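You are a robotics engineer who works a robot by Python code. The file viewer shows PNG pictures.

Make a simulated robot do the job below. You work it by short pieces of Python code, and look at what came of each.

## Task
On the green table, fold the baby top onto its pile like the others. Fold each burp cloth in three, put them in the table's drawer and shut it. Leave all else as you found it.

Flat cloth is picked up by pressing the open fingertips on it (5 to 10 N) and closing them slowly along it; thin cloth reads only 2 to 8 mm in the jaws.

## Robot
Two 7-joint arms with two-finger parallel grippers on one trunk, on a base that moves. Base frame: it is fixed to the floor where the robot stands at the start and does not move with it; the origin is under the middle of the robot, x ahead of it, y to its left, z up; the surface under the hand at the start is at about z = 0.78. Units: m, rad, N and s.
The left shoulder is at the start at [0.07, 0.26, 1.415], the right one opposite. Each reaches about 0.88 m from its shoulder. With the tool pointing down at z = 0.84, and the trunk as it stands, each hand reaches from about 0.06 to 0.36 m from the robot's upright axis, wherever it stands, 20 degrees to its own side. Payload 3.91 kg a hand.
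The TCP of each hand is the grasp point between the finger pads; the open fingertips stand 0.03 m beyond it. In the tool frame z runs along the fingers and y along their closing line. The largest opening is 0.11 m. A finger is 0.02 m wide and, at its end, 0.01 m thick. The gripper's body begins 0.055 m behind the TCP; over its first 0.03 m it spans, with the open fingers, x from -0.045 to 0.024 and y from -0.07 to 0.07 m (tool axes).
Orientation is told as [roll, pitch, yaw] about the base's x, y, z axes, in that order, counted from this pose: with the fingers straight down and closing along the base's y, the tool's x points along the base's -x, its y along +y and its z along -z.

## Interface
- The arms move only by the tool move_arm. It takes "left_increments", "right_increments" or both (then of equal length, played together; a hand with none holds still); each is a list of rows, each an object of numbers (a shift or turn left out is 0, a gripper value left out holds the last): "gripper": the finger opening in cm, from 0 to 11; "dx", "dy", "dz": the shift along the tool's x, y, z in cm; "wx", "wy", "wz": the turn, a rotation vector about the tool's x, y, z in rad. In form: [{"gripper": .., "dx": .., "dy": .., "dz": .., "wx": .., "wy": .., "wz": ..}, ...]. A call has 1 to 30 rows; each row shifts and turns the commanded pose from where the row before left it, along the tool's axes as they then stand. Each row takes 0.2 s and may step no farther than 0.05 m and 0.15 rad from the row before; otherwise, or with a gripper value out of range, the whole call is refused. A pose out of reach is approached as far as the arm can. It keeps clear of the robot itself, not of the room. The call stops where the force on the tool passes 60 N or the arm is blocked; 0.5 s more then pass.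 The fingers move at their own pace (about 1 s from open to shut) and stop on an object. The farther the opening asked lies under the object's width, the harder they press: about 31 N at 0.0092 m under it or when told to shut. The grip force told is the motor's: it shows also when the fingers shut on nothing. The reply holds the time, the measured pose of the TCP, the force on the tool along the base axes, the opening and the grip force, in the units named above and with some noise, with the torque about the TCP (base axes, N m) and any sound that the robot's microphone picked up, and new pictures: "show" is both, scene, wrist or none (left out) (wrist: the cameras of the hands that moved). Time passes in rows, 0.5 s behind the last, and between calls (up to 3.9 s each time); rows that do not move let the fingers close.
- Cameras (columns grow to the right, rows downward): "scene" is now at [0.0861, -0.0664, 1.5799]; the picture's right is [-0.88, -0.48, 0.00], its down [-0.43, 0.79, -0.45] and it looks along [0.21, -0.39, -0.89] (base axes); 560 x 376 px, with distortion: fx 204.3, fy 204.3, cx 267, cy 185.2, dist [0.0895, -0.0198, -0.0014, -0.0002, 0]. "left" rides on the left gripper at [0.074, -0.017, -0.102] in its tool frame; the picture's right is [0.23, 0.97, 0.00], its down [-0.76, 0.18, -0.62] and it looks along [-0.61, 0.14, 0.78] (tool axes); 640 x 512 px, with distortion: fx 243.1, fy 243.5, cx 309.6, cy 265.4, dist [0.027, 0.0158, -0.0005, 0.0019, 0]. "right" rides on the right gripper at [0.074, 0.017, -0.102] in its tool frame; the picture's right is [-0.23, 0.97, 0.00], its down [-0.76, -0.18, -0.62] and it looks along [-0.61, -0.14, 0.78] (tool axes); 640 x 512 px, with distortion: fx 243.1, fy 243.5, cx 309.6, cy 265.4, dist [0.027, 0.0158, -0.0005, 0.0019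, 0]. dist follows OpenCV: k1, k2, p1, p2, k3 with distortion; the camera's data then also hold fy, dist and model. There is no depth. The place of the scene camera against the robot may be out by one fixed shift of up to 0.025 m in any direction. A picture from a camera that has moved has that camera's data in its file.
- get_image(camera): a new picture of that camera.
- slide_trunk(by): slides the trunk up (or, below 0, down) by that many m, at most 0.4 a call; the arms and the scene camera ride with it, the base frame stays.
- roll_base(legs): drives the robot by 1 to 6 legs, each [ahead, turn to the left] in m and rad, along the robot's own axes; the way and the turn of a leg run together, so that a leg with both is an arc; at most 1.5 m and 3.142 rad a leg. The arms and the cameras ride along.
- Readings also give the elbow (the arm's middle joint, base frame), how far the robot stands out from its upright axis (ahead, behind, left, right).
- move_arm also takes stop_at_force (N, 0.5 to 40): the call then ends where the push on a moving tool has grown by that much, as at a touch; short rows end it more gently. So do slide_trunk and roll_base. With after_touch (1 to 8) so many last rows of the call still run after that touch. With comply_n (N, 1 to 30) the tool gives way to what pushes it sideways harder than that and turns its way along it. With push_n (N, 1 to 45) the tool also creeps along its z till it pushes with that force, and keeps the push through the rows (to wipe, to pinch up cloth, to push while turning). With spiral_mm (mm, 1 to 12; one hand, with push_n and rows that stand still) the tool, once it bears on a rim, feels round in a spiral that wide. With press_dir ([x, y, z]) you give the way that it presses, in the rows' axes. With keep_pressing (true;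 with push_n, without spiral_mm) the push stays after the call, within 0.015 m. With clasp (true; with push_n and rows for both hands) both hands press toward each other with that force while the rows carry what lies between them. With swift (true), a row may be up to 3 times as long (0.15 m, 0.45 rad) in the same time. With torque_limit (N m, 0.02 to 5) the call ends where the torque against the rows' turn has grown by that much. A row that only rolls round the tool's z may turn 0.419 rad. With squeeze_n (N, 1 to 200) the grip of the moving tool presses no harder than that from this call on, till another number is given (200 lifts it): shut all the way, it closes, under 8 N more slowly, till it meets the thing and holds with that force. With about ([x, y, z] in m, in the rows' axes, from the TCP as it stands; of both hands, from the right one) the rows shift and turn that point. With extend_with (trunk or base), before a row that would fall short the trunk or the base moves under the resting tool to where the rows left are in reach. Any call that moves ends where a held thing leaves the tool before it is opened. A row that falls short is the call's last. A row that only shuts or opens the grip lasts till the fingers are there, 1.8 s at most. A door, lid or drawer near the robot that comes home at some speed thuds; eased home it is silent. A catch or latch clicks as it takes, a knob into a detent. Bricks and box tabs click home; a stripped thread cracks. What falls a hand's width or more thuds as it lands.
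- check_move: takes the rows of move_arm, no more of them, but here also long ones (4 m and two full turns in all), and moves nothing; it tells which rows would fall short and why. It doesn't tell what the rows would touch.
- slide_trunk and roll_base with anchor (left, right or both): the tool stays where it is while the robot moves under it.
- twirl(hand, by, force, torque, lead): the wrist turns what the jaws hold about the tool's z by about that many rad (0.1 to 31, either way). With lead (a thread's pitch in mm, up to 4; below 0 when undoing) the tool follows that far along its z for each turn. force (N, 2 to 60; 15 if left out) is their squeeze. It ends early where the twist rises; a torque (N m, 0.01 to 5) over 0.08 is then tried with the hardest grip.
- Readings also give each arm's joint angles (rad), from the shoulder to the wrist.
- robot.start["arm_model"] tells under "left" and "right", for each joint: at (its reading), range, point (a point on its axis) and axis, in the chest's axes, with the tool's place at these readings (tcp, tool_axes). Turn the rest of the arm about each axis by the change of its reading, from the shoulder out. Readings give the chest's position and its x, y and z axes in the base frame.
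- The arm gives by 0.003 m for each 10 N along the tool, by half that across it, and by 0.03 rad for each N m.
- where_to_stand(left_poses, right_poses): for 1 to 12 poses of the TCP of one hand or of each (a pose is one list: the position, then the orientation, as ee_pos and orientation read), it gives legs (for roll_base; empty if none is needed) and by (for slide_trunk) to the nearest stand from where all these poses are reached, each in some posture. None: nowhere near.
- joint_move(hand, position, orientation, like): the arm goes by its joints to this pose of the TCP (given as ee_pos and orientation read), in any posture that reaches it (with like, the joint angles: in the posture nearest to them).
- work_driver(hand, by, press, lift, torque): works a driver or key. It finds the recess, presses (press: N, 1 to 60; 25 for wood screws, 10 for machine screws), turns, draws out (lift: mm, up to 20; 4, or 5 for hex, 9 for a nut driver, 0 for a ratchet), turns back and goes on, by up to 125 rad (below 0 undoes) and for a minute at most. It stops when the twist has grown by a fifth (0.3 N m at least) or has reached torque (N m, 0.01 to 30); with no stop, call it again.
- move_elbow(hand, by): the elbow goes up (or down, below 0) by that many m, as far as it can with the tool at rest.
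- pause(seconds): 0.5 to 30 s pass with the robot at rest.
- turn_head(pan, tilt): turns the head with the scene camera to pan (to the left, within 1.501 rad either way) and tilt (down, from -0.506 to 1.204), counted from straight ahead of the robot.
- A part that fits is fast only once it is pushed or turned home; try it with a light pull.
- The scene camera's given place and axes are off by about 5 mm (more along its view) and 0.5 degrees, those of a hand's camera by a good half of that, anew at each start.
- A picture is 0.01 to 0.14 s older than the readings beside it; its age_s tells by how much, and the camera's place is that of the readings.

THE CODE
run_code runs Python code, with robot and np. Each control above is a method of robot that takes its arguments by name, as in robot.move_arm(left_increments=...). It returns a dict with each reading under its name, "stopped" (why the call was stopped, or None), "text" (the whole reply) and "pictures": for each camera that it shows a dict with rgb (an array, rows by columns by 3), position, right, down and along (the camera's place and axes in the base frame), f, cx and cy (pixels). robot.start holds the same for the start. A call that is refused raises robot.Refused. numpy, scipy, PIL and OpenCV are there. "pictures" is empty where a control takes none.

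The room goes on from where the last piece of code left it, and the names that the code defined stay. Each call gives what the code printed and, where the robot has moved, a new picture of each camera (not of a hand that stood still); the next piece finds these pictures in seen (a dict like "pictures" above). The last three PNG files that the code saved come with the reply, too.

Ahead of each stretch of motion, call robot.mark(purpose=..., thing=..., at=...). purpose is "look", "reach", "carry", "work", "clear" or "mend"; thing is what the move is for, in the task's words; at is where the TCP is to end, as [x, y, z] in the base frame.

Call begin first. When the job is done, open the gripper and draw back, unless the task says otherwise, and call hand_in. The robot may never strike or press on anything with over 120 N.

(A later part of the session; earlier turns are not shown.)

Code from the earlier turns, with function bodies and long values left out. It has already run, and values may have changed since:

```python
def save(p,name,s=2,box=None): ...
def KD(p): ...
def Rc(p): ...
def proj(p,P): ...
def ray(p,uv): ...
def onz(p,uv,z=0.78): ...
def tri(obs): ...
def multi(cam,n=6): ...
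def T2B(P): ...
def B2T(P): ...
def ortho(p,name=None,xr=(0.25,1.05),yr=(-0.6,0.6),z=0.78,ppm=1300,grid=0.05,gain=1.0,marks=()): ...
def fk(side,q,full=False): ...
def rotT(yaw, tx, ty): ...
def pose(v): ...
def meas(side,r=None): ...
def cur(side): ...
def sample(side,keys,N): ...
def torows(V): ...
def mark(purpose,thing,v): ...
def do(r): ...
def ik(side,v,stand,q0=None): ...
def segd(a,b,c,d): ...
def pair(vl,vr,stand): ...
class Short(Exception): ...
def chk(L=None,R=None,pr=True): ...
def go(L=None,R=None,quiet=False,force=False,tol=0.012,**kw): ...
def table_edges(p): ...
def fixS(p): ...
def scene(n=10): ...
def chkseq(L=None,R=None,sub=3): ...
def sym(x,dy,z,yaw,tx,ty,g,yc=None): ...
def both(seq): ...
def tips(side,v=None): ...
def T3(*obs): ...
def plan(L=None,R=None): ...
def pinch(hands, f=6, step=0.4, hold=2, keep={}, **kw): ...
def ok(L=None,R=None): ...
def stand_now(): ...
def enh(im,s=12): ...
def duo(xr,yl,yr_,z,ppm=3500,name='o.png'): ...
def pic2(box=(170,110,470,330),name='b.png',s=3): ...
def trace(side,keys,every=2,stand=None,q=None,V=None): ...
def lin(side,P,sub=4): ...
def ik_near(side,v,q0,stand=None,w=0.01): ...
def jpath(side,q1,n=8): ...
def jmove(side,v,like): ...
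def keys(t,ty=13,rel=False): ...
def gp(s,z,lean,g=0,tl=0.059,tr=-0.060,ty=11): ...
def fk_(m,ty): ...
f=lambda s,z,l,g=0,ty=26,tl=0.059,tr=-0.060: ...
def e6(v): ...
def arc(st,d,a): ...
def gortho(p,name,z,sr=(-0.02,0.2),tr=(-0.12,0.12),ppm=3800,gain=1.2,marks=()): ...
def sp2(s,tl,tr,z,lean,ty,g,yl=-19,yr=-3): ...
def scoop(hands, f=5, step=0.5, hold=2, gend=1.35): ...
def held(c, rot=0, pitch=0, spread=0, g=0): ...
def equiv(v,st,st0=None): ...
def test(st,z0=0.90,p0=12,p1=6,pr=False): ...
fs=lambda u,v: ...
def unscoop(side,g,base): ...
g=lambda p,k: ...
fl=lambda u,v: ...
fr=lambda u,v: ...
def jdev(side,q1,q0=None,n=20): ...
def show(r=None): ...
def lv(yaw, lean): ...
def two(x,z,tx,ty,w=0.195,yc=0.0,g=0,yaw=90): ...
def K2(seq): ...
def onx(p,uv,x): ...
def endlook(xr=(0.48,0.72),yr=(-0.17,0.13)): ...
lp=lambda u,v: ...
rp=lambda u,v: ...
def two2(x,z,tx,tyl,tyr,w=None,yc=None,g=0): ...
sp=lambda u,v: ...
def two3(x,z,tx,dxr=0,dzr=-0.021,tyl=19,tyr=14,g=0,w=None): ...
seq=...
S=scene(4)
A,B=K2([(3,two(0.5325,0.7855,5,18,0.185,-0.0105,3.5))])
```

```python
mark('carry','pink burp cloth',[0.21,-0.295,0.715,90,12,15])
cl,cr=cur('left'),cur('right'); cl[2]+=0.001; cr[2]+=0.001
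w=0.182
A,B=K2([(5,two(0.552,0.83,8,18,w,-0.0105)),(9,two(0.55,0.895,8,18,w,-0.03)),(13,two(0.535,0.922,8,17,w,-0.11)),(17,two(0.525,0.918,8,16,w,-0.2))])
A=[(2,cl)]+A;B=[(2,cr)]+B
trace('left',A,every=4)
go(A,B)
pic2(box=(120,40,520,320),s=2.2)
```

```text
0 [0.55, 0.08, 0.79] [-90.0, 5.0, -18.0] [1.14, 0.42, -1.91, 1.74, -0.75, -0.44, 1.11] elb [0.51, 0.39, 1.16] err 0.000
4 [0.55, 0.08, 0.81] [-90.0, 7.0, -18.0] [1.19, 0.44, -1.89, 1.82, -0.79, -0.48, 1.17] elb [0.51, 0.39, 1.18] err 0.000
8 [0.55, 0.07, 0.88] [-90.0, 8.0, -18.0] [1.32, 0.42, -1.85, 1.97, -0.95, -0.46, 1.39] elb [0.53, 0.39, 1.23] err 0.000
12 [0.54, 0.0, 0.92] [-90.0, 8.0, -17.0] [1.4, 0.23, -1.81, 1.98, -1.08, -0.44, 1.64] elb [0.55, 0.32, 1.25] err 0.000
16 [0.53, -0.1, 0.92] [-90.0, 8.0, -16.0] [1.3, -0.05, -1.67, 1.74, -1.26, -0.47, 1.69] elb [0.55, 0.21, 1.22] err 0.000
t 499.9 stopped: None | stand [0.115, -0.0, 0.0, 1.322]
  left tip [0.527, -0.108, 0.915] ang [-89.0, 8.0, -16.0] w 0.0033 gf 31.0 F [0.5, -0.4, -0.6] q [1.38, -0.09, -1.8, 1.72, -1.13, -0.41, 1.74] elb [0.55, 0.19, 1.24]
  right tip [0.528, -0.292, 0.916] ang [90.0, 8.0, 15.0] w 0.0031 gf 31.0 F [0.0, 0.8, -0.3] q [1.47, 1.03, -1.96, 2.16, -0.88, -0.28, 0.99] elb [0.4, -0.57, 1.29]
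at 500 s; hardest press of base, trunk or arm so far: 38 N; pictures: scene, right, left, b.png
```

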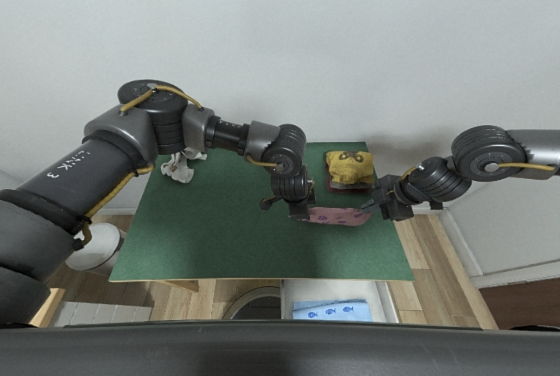

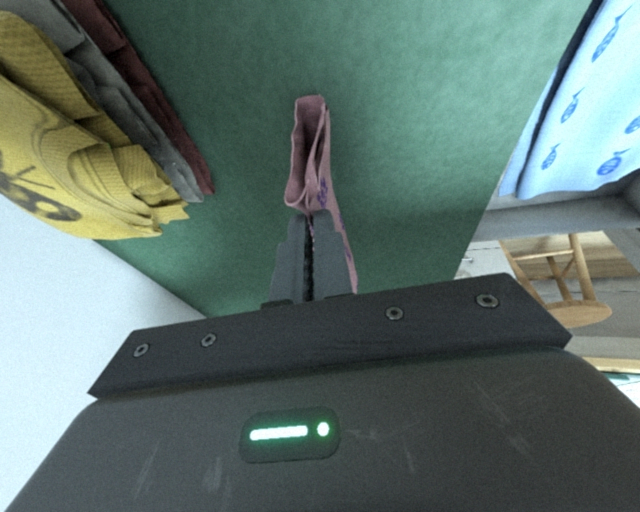

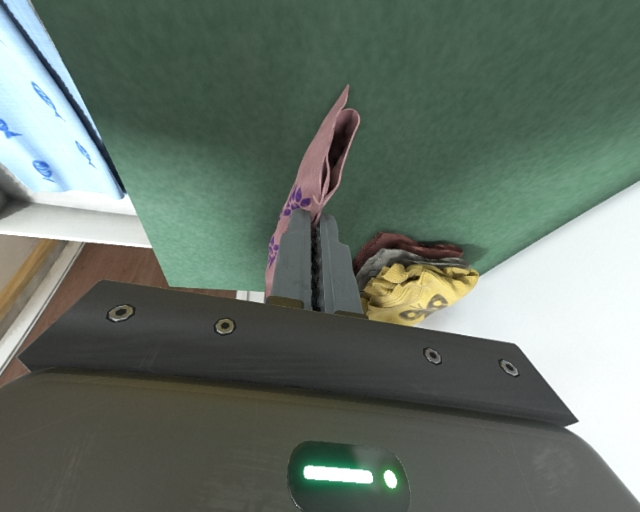

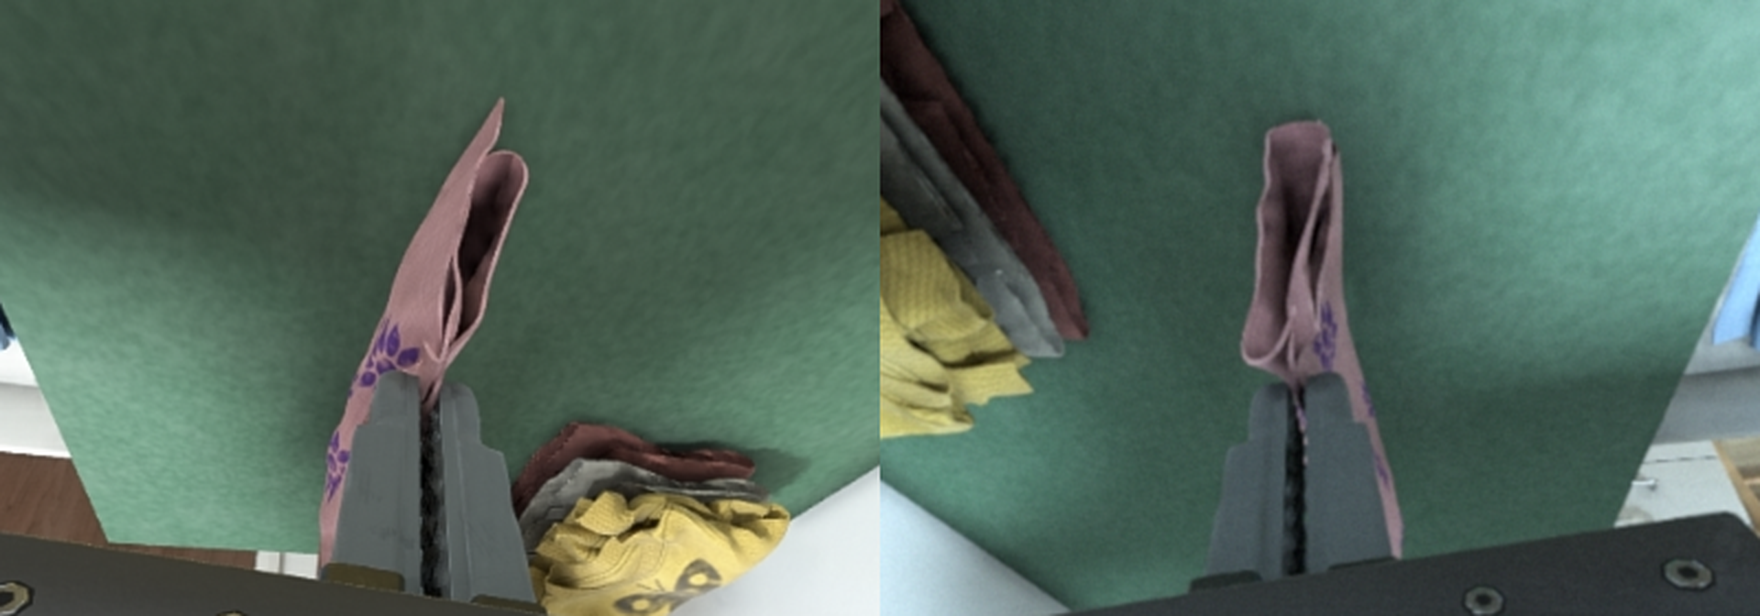

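```python
r=robot.roll_base(legs=[[-0.212,0]]); do(r)
S=scene(6); save(S,'s.png',8,box=(260,190,410,310)); pic2(box=(120,0,520,320),s=2.2)
ortho(S,'o.png',xr=(0.1,0.4),yr=(-0.42,0.0),z=0.697,ppm=2500,grid=0.02)
```

```text
t 502.4 stopped: None | stand [-0.098, 0.0, -0.229, 1.322]
  left tip [0.317, -0.107, 0.915] ang [-89.0, 8.0, -16.0] w 0.0033 gf 30.3 F [0.3, -0.7, -0.5] q [1.38, -0.09, -1.79, 1.72, -1.13, -0.4, 1.74] elb [0.34, 0.2, 1.24]
  right tip [0.317, -0.29, 0.916] ang [90.0, 8.0, 15.0] w 0.0031 gf 31.0 F [0.3, 1.0, 0.2] q [1.47, 1.03, -1.96, 2.16, -0.88, -0.28, 0.99] elb [0.19, -0.57, 1.29]
at 504 s; hardest press of base, trunk or arm so far: 38 N; pictures: scene, right, left, s.png, b.png, o.png
```

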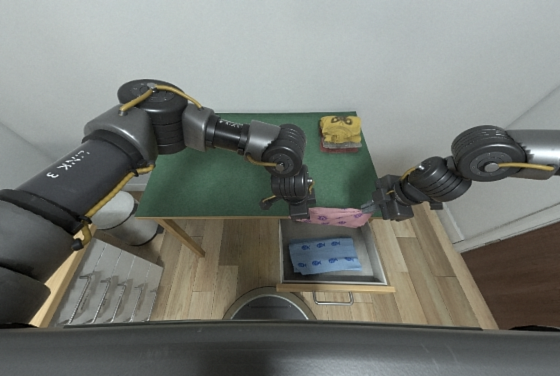

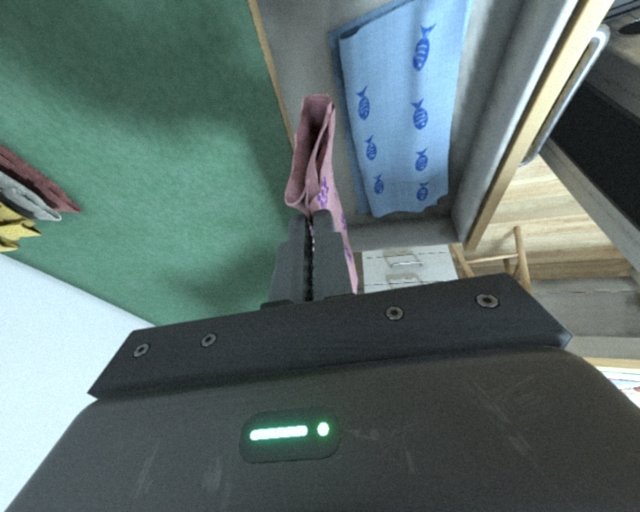

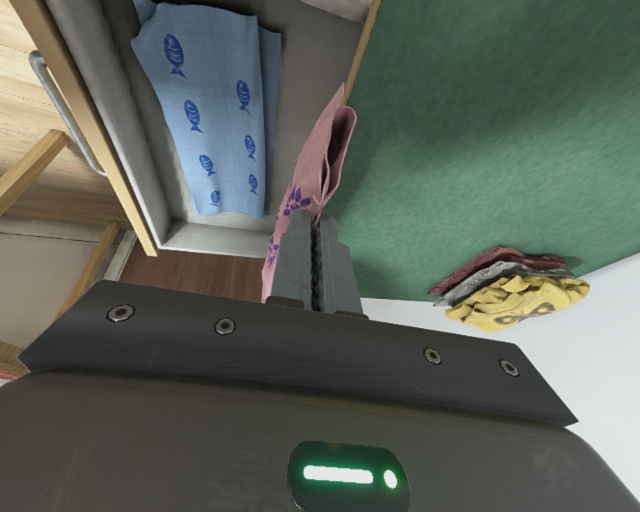

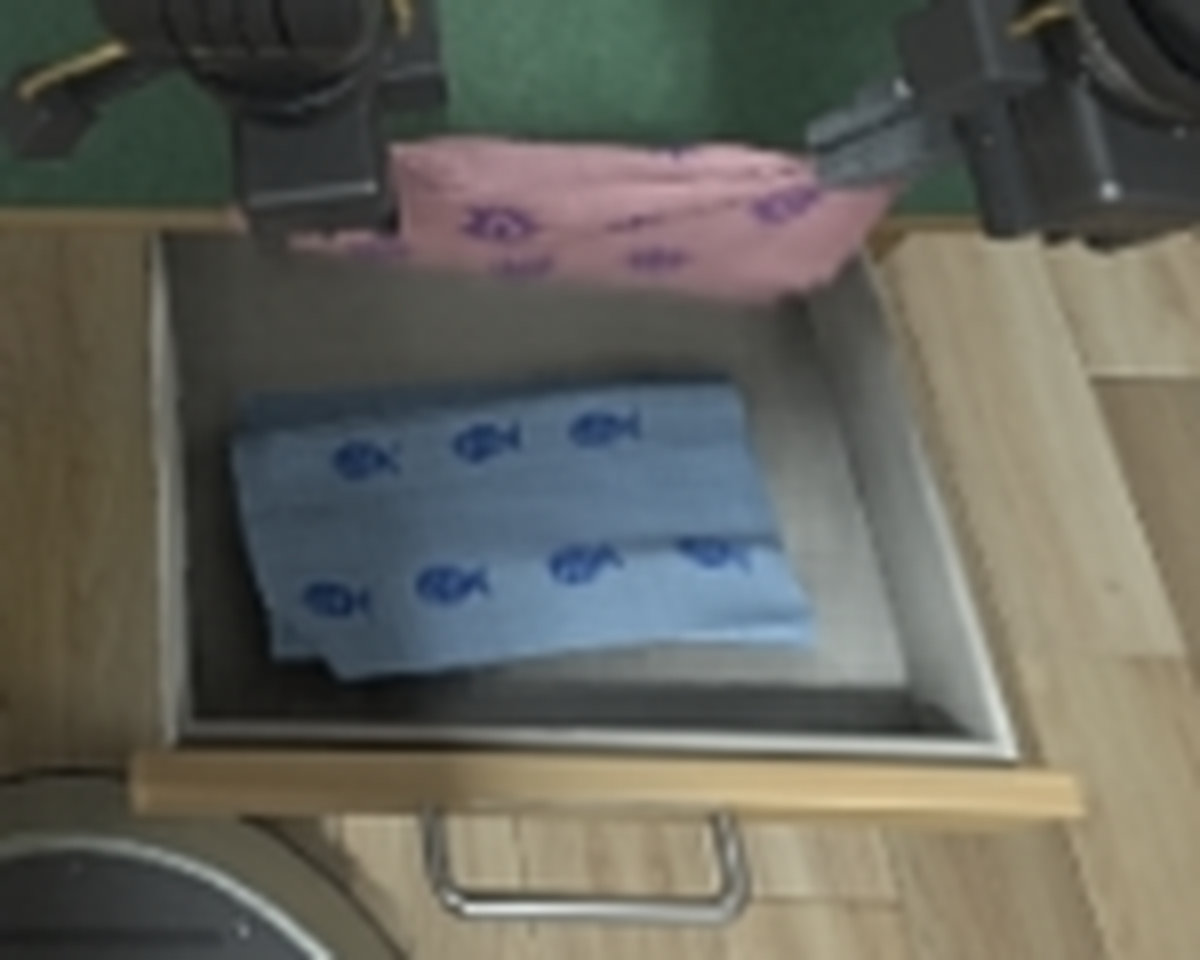

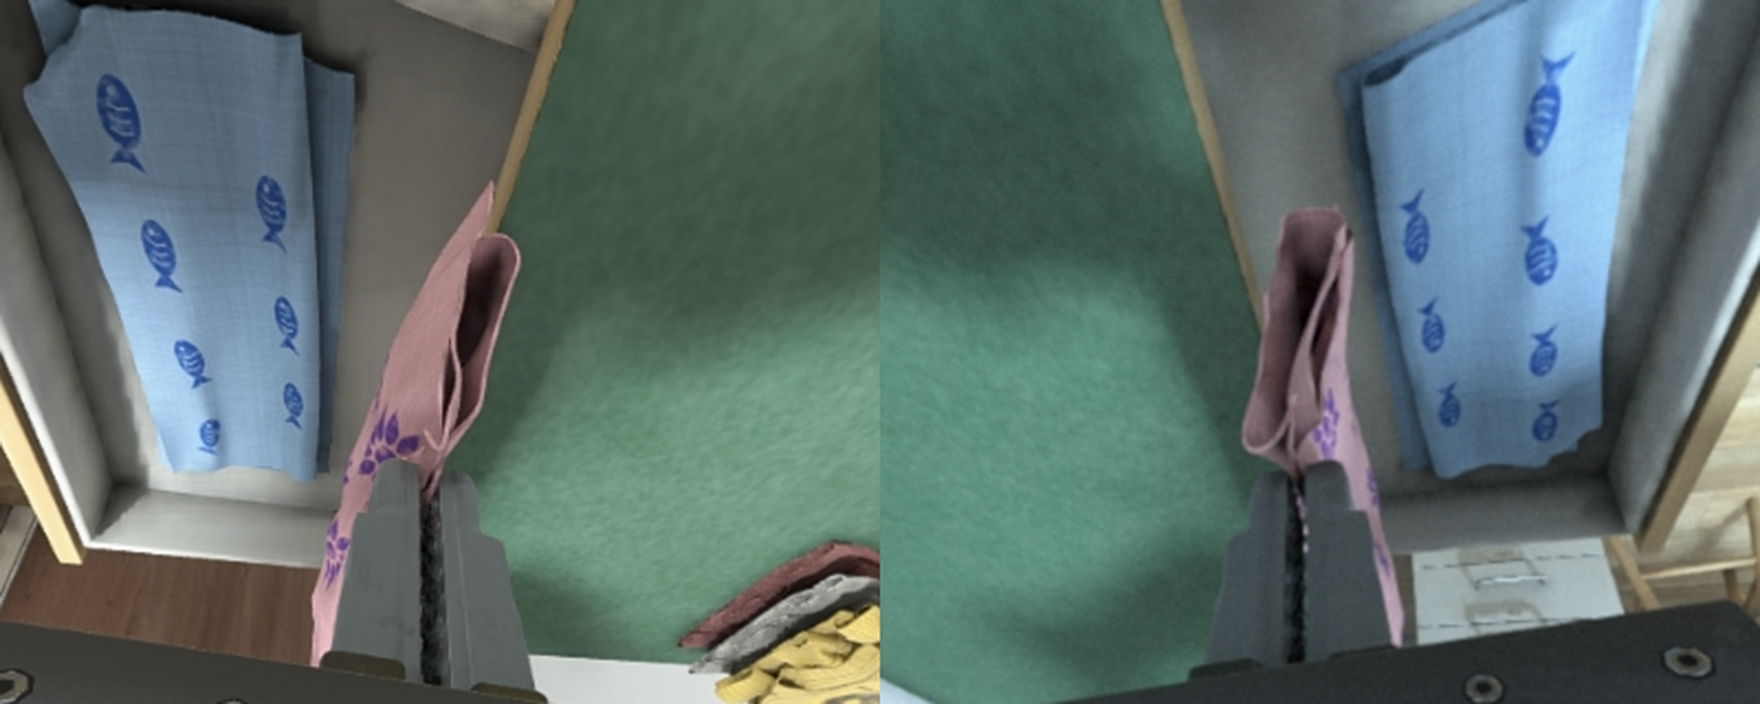

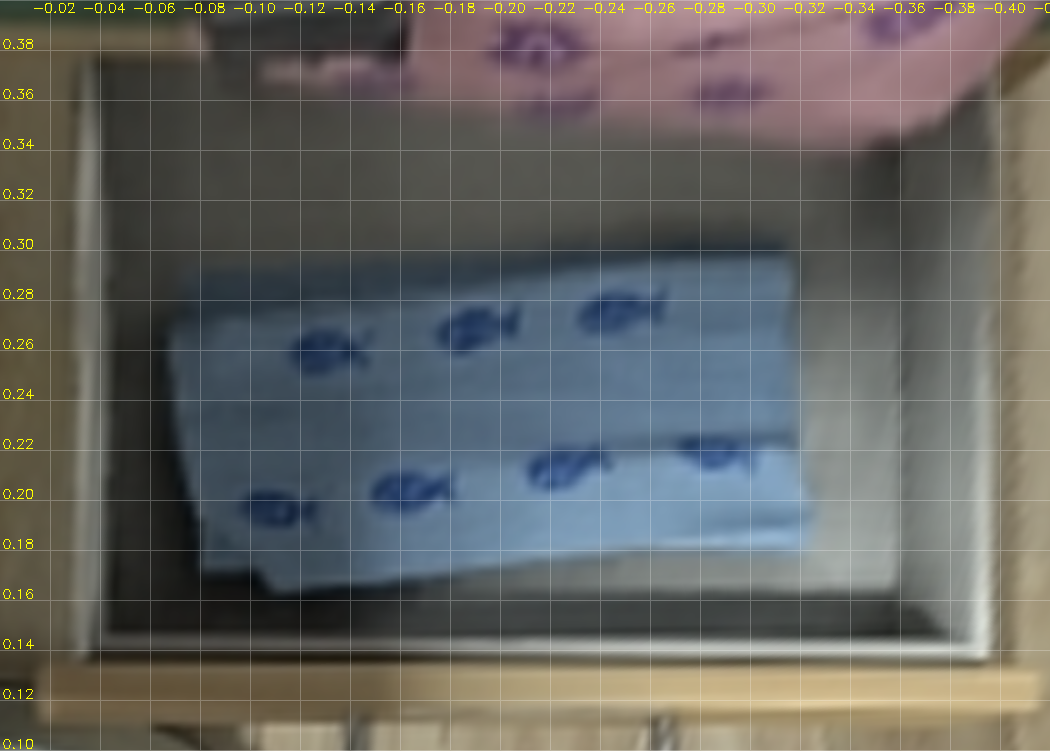

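```python
w=0.183;yc=-0.199
seq=[(3,two(0.309,0.875,8,15,w,yc)),(7,two(0.308,0.818,8,15,w,yc)),(10,two(0.28,0.795,9,15,w,yc)),(13,two(0.245,0.768,10,15,w,yc)),(16,two(0.216,0.735,10,15,w,yc)),(19,two(0.203,0.715,10,15,w,yc))]
A,B=K2(seq)
mark('carry','pink burp cloth',B[-1][1])
go(A,B)
pic2(box=(120,40,520,320),s=2.2); S=scene(); save(S,'s.png',8,box=(260,190,410,310))
```

```text
t 508.9 stopped: None | stand [-0.098, 0.0, -0.229, 1.322]
  left tip [0.202, -0.108, 0.715] ang [-90.0, 10.0, -15.0] w 0.0033 gf 31.0 F [0.4, -0.6, -0.1] q [0.92, -0.15, -2.08, 1.48, -0.77, -0.78, 1.44] elb [0.26, 0.18, 1.09]
  right tip [0.202, -0.29, 0.715] ang [90.0, 10.0, 15.0] w 0.0031 gf 30.7 F [0.3, 0.7, -0.1] q [0.86, 0.96, -2.1, 1.92, -0.17, -0.56, 0.46] elb [0.14, -0.55, 1.15]
at 509 s; hardest press of base, trunk or arm so far: 38 N; pictures: scene, right, left, b.png, s.png
```

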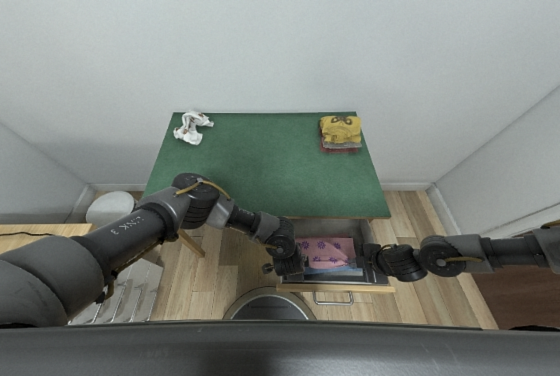

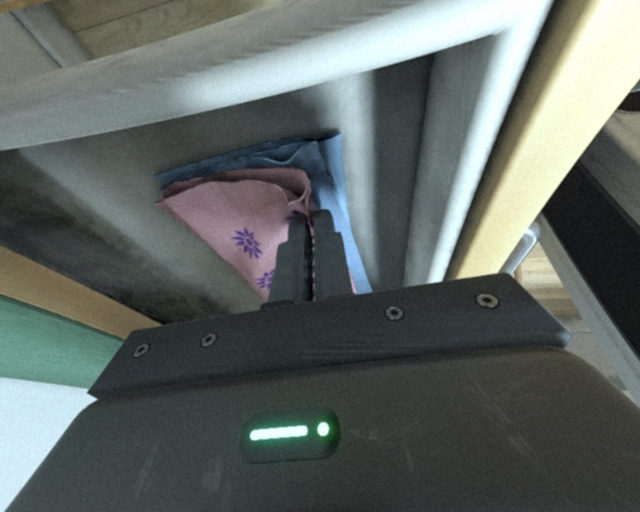

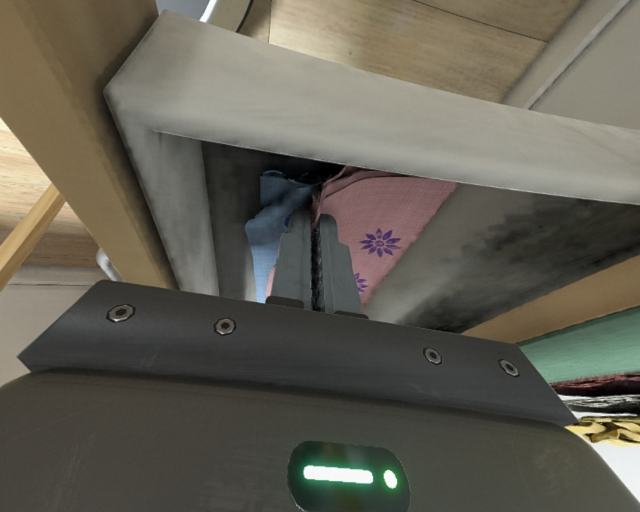

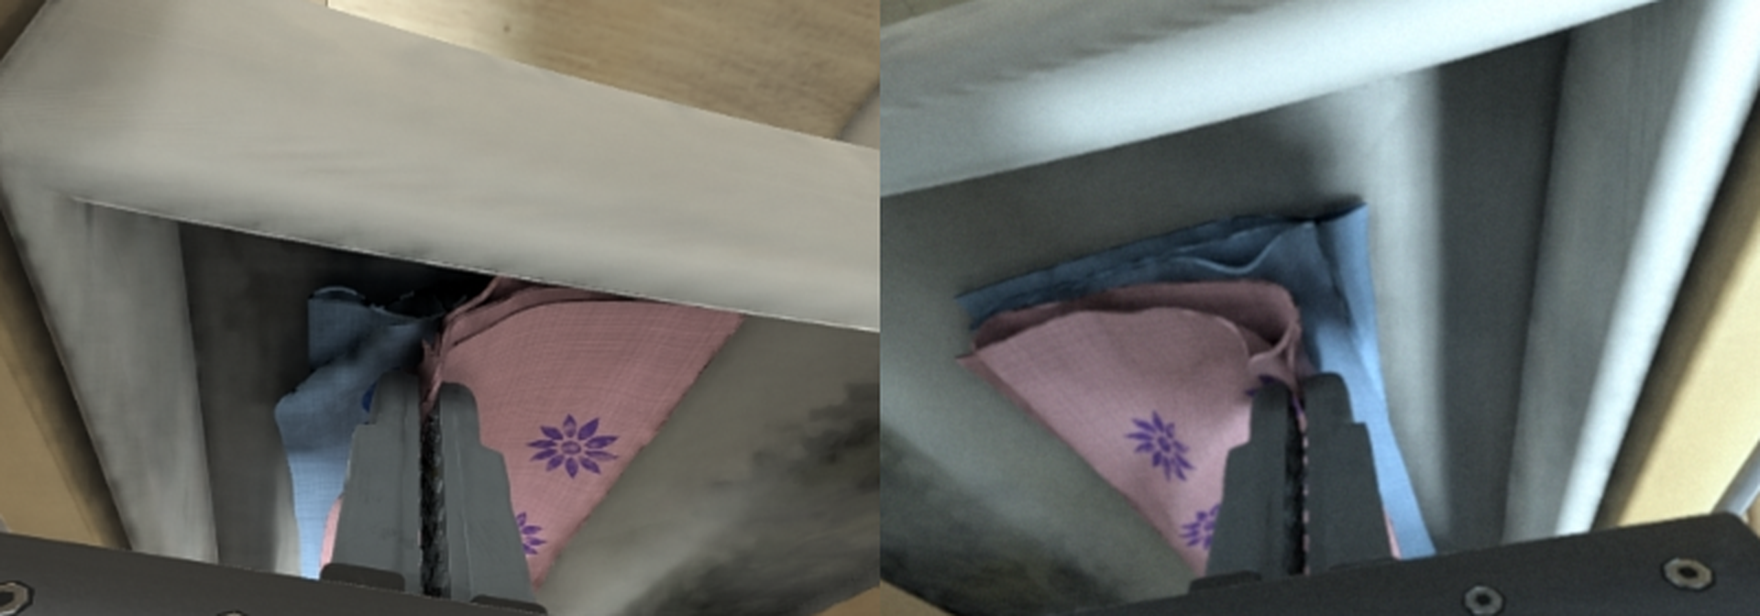

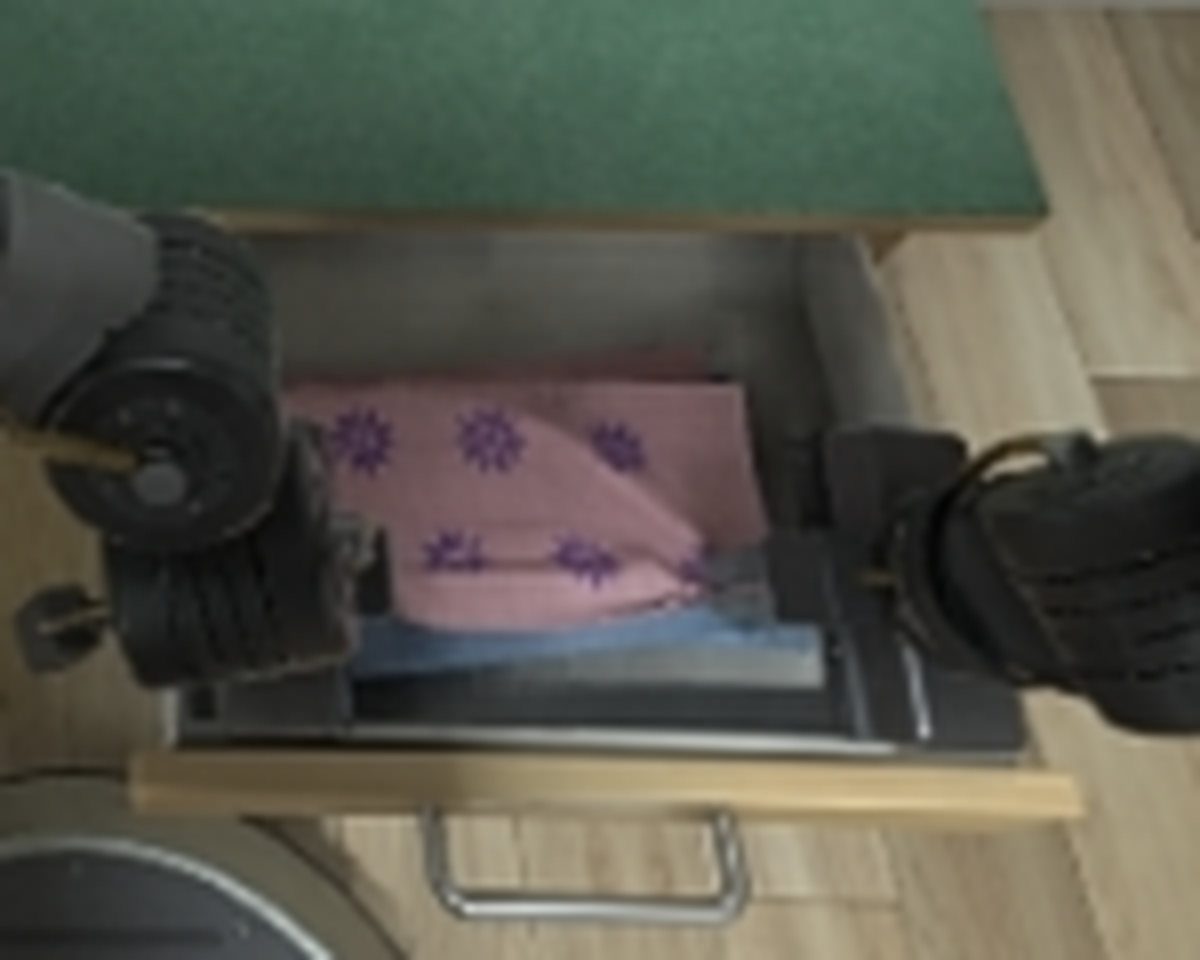

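```python
w=0.184;yc=-0.199
seq=[(2,two(0.199,0.714,9,15,w,yc,1.4)),(5,two(0.179,0.717,8,15,w,yc,2.4)),(8,two(0.175,0.755,8,15,w+0.004,yc,2.6)),(11,two(0.19,0.815,8,17,w+0.04,yc+0.02,3.0))]
A,B=K2(seq)
A+=[(19,[0.28,0.13,0.88,-75,14,-16,3.2])]; B+=[(19,[0.25,-0.22,0.87,90,12,20,3.2])]
mark('clear','pink burp cloth',A[-1][1])
go(A,B)
S=scene(); save(S,'s.png',8,box=(260,190,410,310)); R1=multi('right'); save(R1,'r.png',3,box=(120,0,520,320))
ortho(S,'o.png',xr=(0.66,1.0),yr=(0.22,0.54),z=0.79,ppm=3000,grid=0.02,gain=1.0)
```

```text
t 513.1 stopped: None | stand [-0.098, 0.0, -0.229, 1.323]
  left tip [0.28, 0.13, 0.88] ang [-75.0, 14.0, -16.0] w 0.0324 gf 0.2 F [0.1, -0.5, -0.5] q [1.2, 0.58, -1.83, 2.26, -1.06, -0.78, 1.72] elb [0.28, 0.44, 1.19]
  right tip [0.25, -0.221, 0.87] ang [90.0, 12.0, 20.0] w 0.0323 gf 0.0 F [0.3, 0.6, -0.1] q [1.22, 0.95, -2.0, 2.3, -0.62, -0.64, 0.94] elb [0.2, -0.55, 1.23]
at 513 s; hardest press of base, trunk or arm so far: 38 N; pictures: scene, right, left, s.png, r.png, o.png
```

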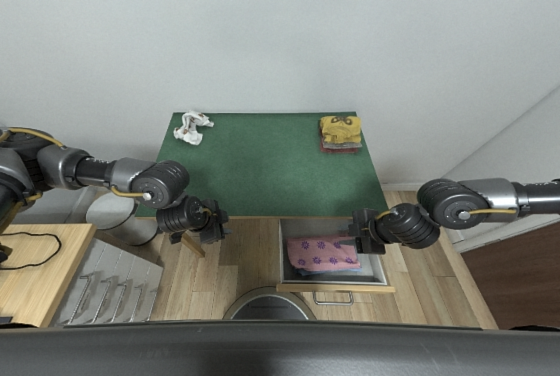

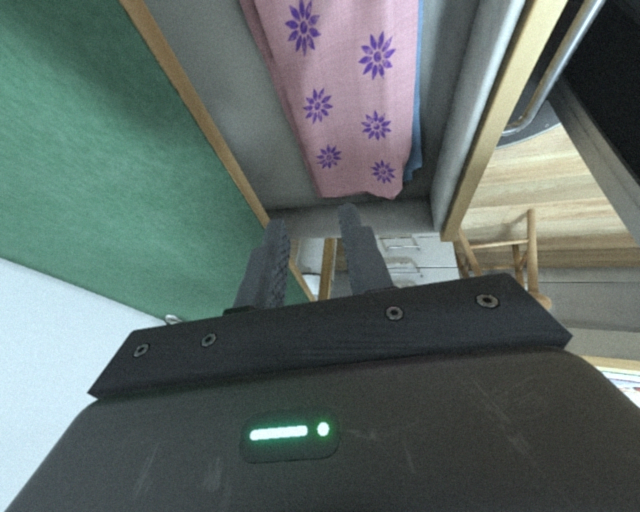

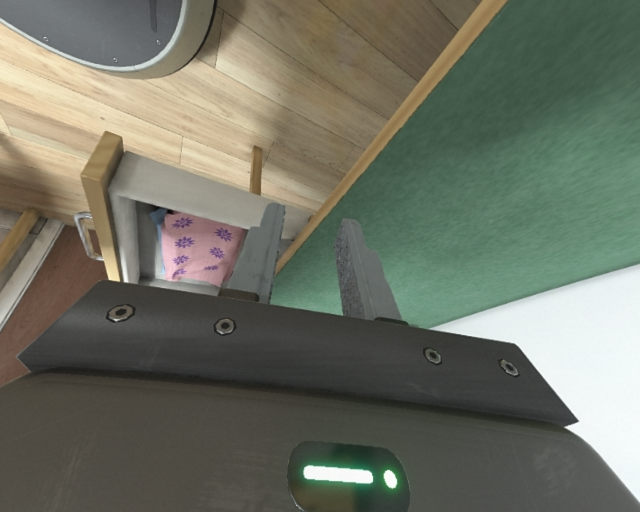

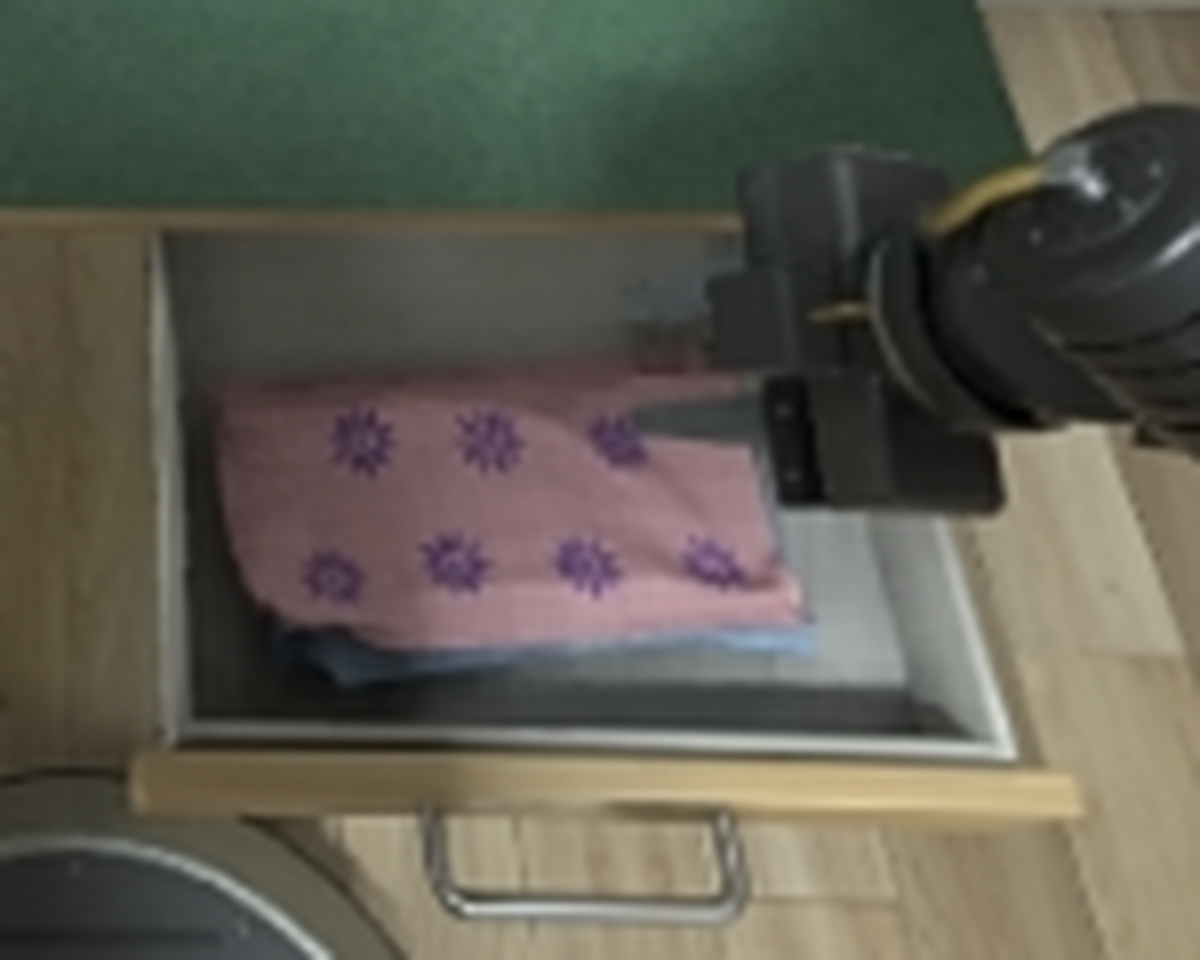

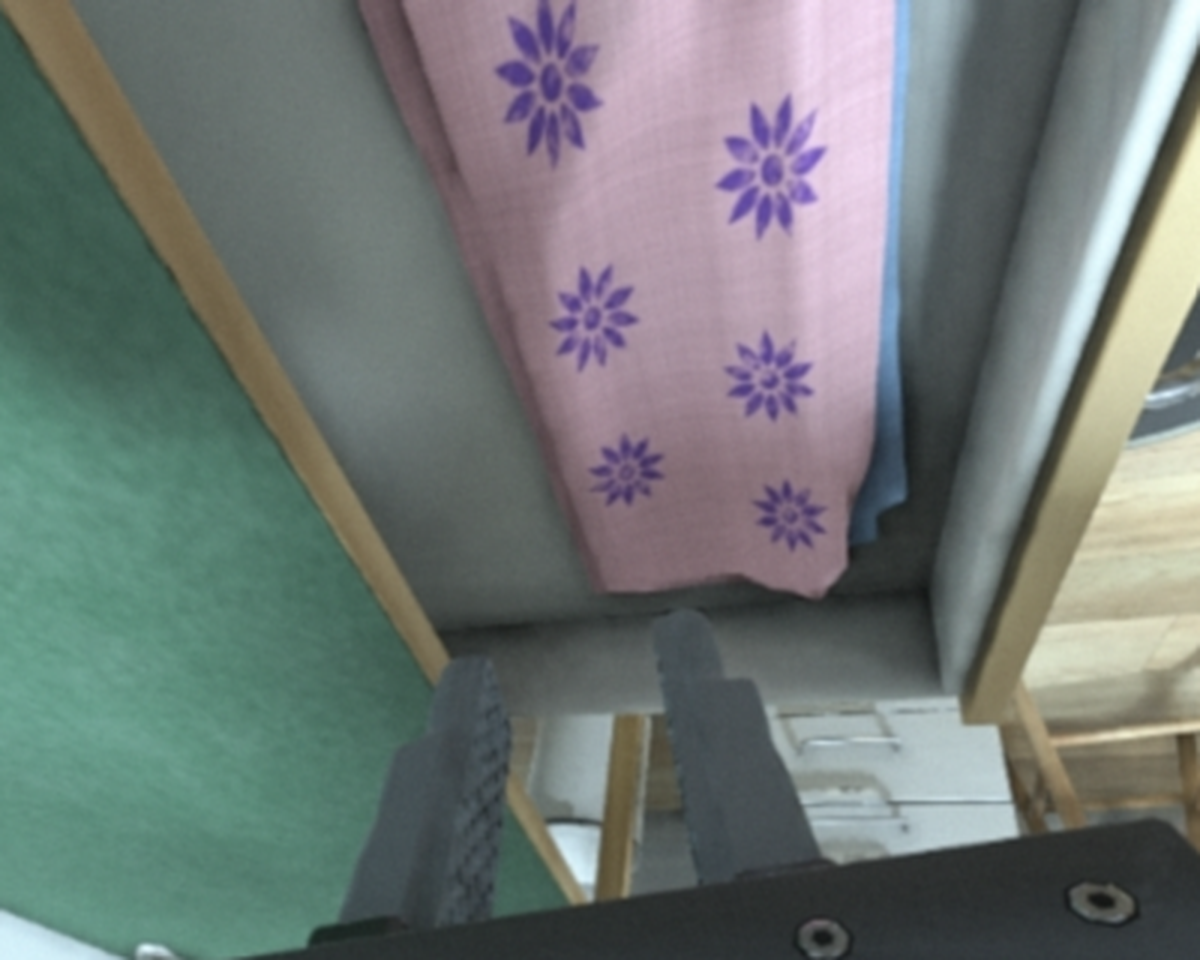

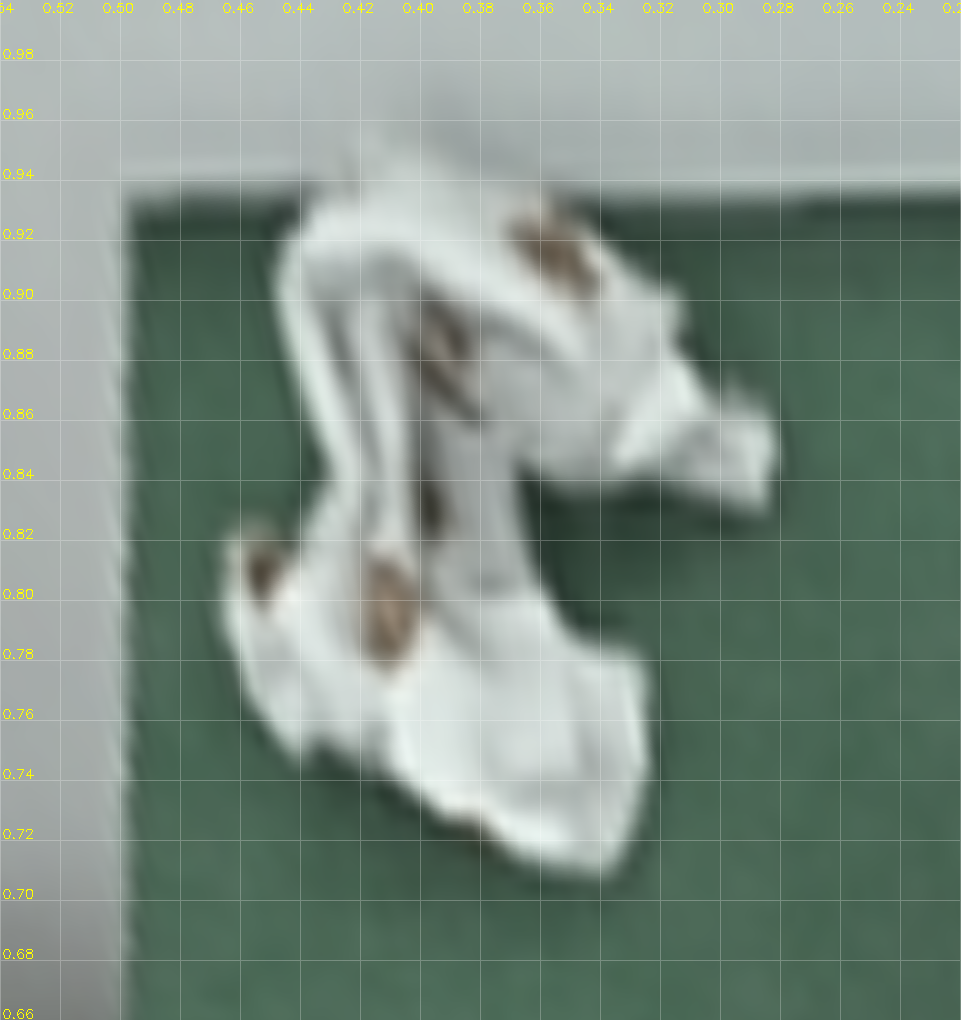

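```python
show()
if stand_now()[0]<0:
    mark('reach','white burp cloth',[0.78,0.33,0.785,-30,20,-10])
    r=robot.roll_base(legs=[[0.212,0]]); do(r)
KL=[(11,[0.755,0.335,0.89,-15,*lv(-15,26),3.2])]
trace('left',KL,every=3); print(ok(L=KL))
```

```text
t 513.1 stopped: None | stand [-0.098, 0.0, -0.229, 1.323]
  left tip [0.28, 0.13, 0.88] ang [-75.0, 14.0, -16.0] w 0.0324 gf 0.2 F [0.1, -0.5, -0.5] q [1.2, 0.58, -1.83, 2.26, -1.06, -0.78, 1.72] elb [0.28, 0.44, 1.19]
  right tip [0.25, -0.221, 0.87] ang [90.0, 12.0, 20.0] w 0.0323 gf 0.0 F [0.3, 0.6, -0.1] q [1.22, 0.95, -2.0, 2.3, -0.62, -0.64, 0.94] elb [0.2, -0.55, 1.23]
t 514.9 stopped: None | stand [0.109, 0.001, -0.172, 1.323]
  left tip [0.486, 0.13, 0.881] ang [-75.0, 14.0, -16.0] w 0.0324 gf 0.2 F [0.3, -0.3, -0.3] q [1.2, 0.58, -1.83, 2.26, -1.06, -0.78, 1.73] elb [0.49, 0.44, 1.19]
  right tip [0.457, -0.221, 0.872] ang [90.0, 12.0, 20.0] w 0.0323 gf 0.1 F [-0.1, 0.9, 0.2] q [1.22, 0.95, -2.01, 2.3, -0.62, -0.64, 0.94] elb [0.4, -0.55, 1.23]
0 [0.49, 0.13, 0.88] [-75.0, 14.0, -16.0] [1.21, 0.57, -1.83, 2.26, -1.06, -0.78, 1.73] elb [0.49, 0.44, 1.2] err 0.000
3 [0.54, 0.17, 0.88] [-64.0, 16.0, -14.0] [1.22, 0.69, -1.78, 2.16, -0.99, -0.69, 1.71] elb [0.47, 0.48, 1.21] err 0.000
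6 [0.64, 0.25, 0.89] [-41.0, 20.0, -11.0] [1.24, 0.81, -1.7, 1.88, -0.9, -0.51, 1.74] elb [0.45, 0.51, 1.23] err 0.000
9 [0.73, 0.32, 0.89] [-20.0, 24.0, -8.0] [1.25, 0.81, -1.63, 1.55, -0.84, -0.37, 1.81] elb [0.45, 0.51, 1.23] err 0.000
True
at 515 s; hardest press of base, trunk or arm so far: 38 N; pictures: scene, right, left
```

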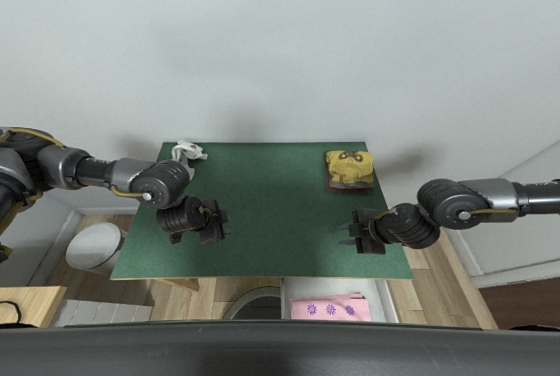

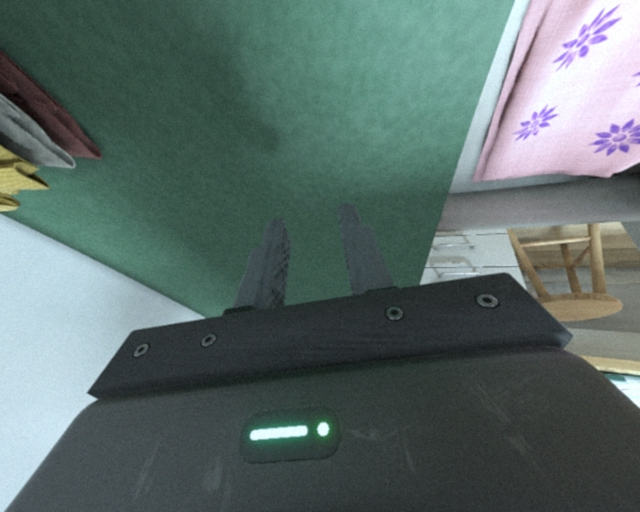

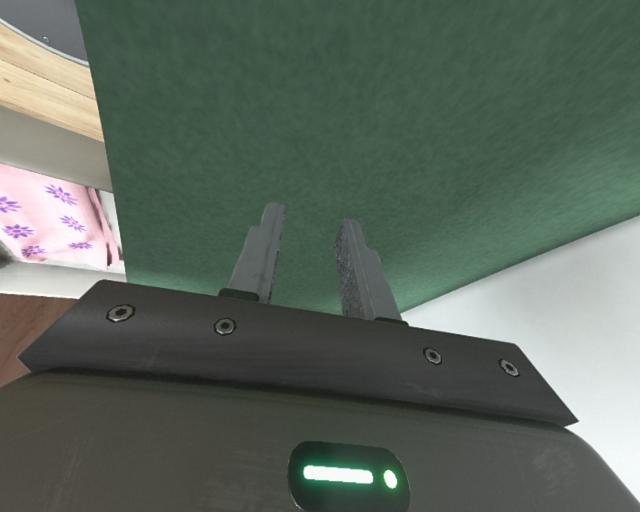

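```python
mark('reach','white burp cloth',[0.84,0.295,0.785,-20,24,-8])
go(L=[(12,[0.79,0.285,0.885,-20,*lv(-20,26),3.2])])
L1=multi('left',8); save(L1,'l.png',3.4,box=(200,0,640,340)); ortho(L1,'o.png',xr=(0.66,0.98),yr=(0.22,0.52),z=0.785,ppm=3500,grid=0.02,gain=0.9)
```

```text
t 517.7 stopped: None | stand [0.109, 0.001, -0.172, 1.322]
  left tip [0.793, 0.285, 0.883] ang [-20.0, 24.0, -9.0] w 0.0324 gf 0.0 F [-0.2, -0.7, -0.3] q [1.24, 0.64, -1.58, 1.26, -0.84, -0.28, 1.72] elb [0.49, 0.46, 1.22]
  right tip [0.459, -0.221, 0.87] ang [90.0, 12.0, 20.0] w 0.0323 gf 0.1 F [0.2, 0.8, 0.2] q [1.22, 0.95, -2.0, 2.3, -0.62, -0.64, 0.94] elb [0.4, -0.55, 1.23]
at 518 s; hardest press of base, trunk or arm so far: 38 N; pictures: scene, left, l.png, o.png
```

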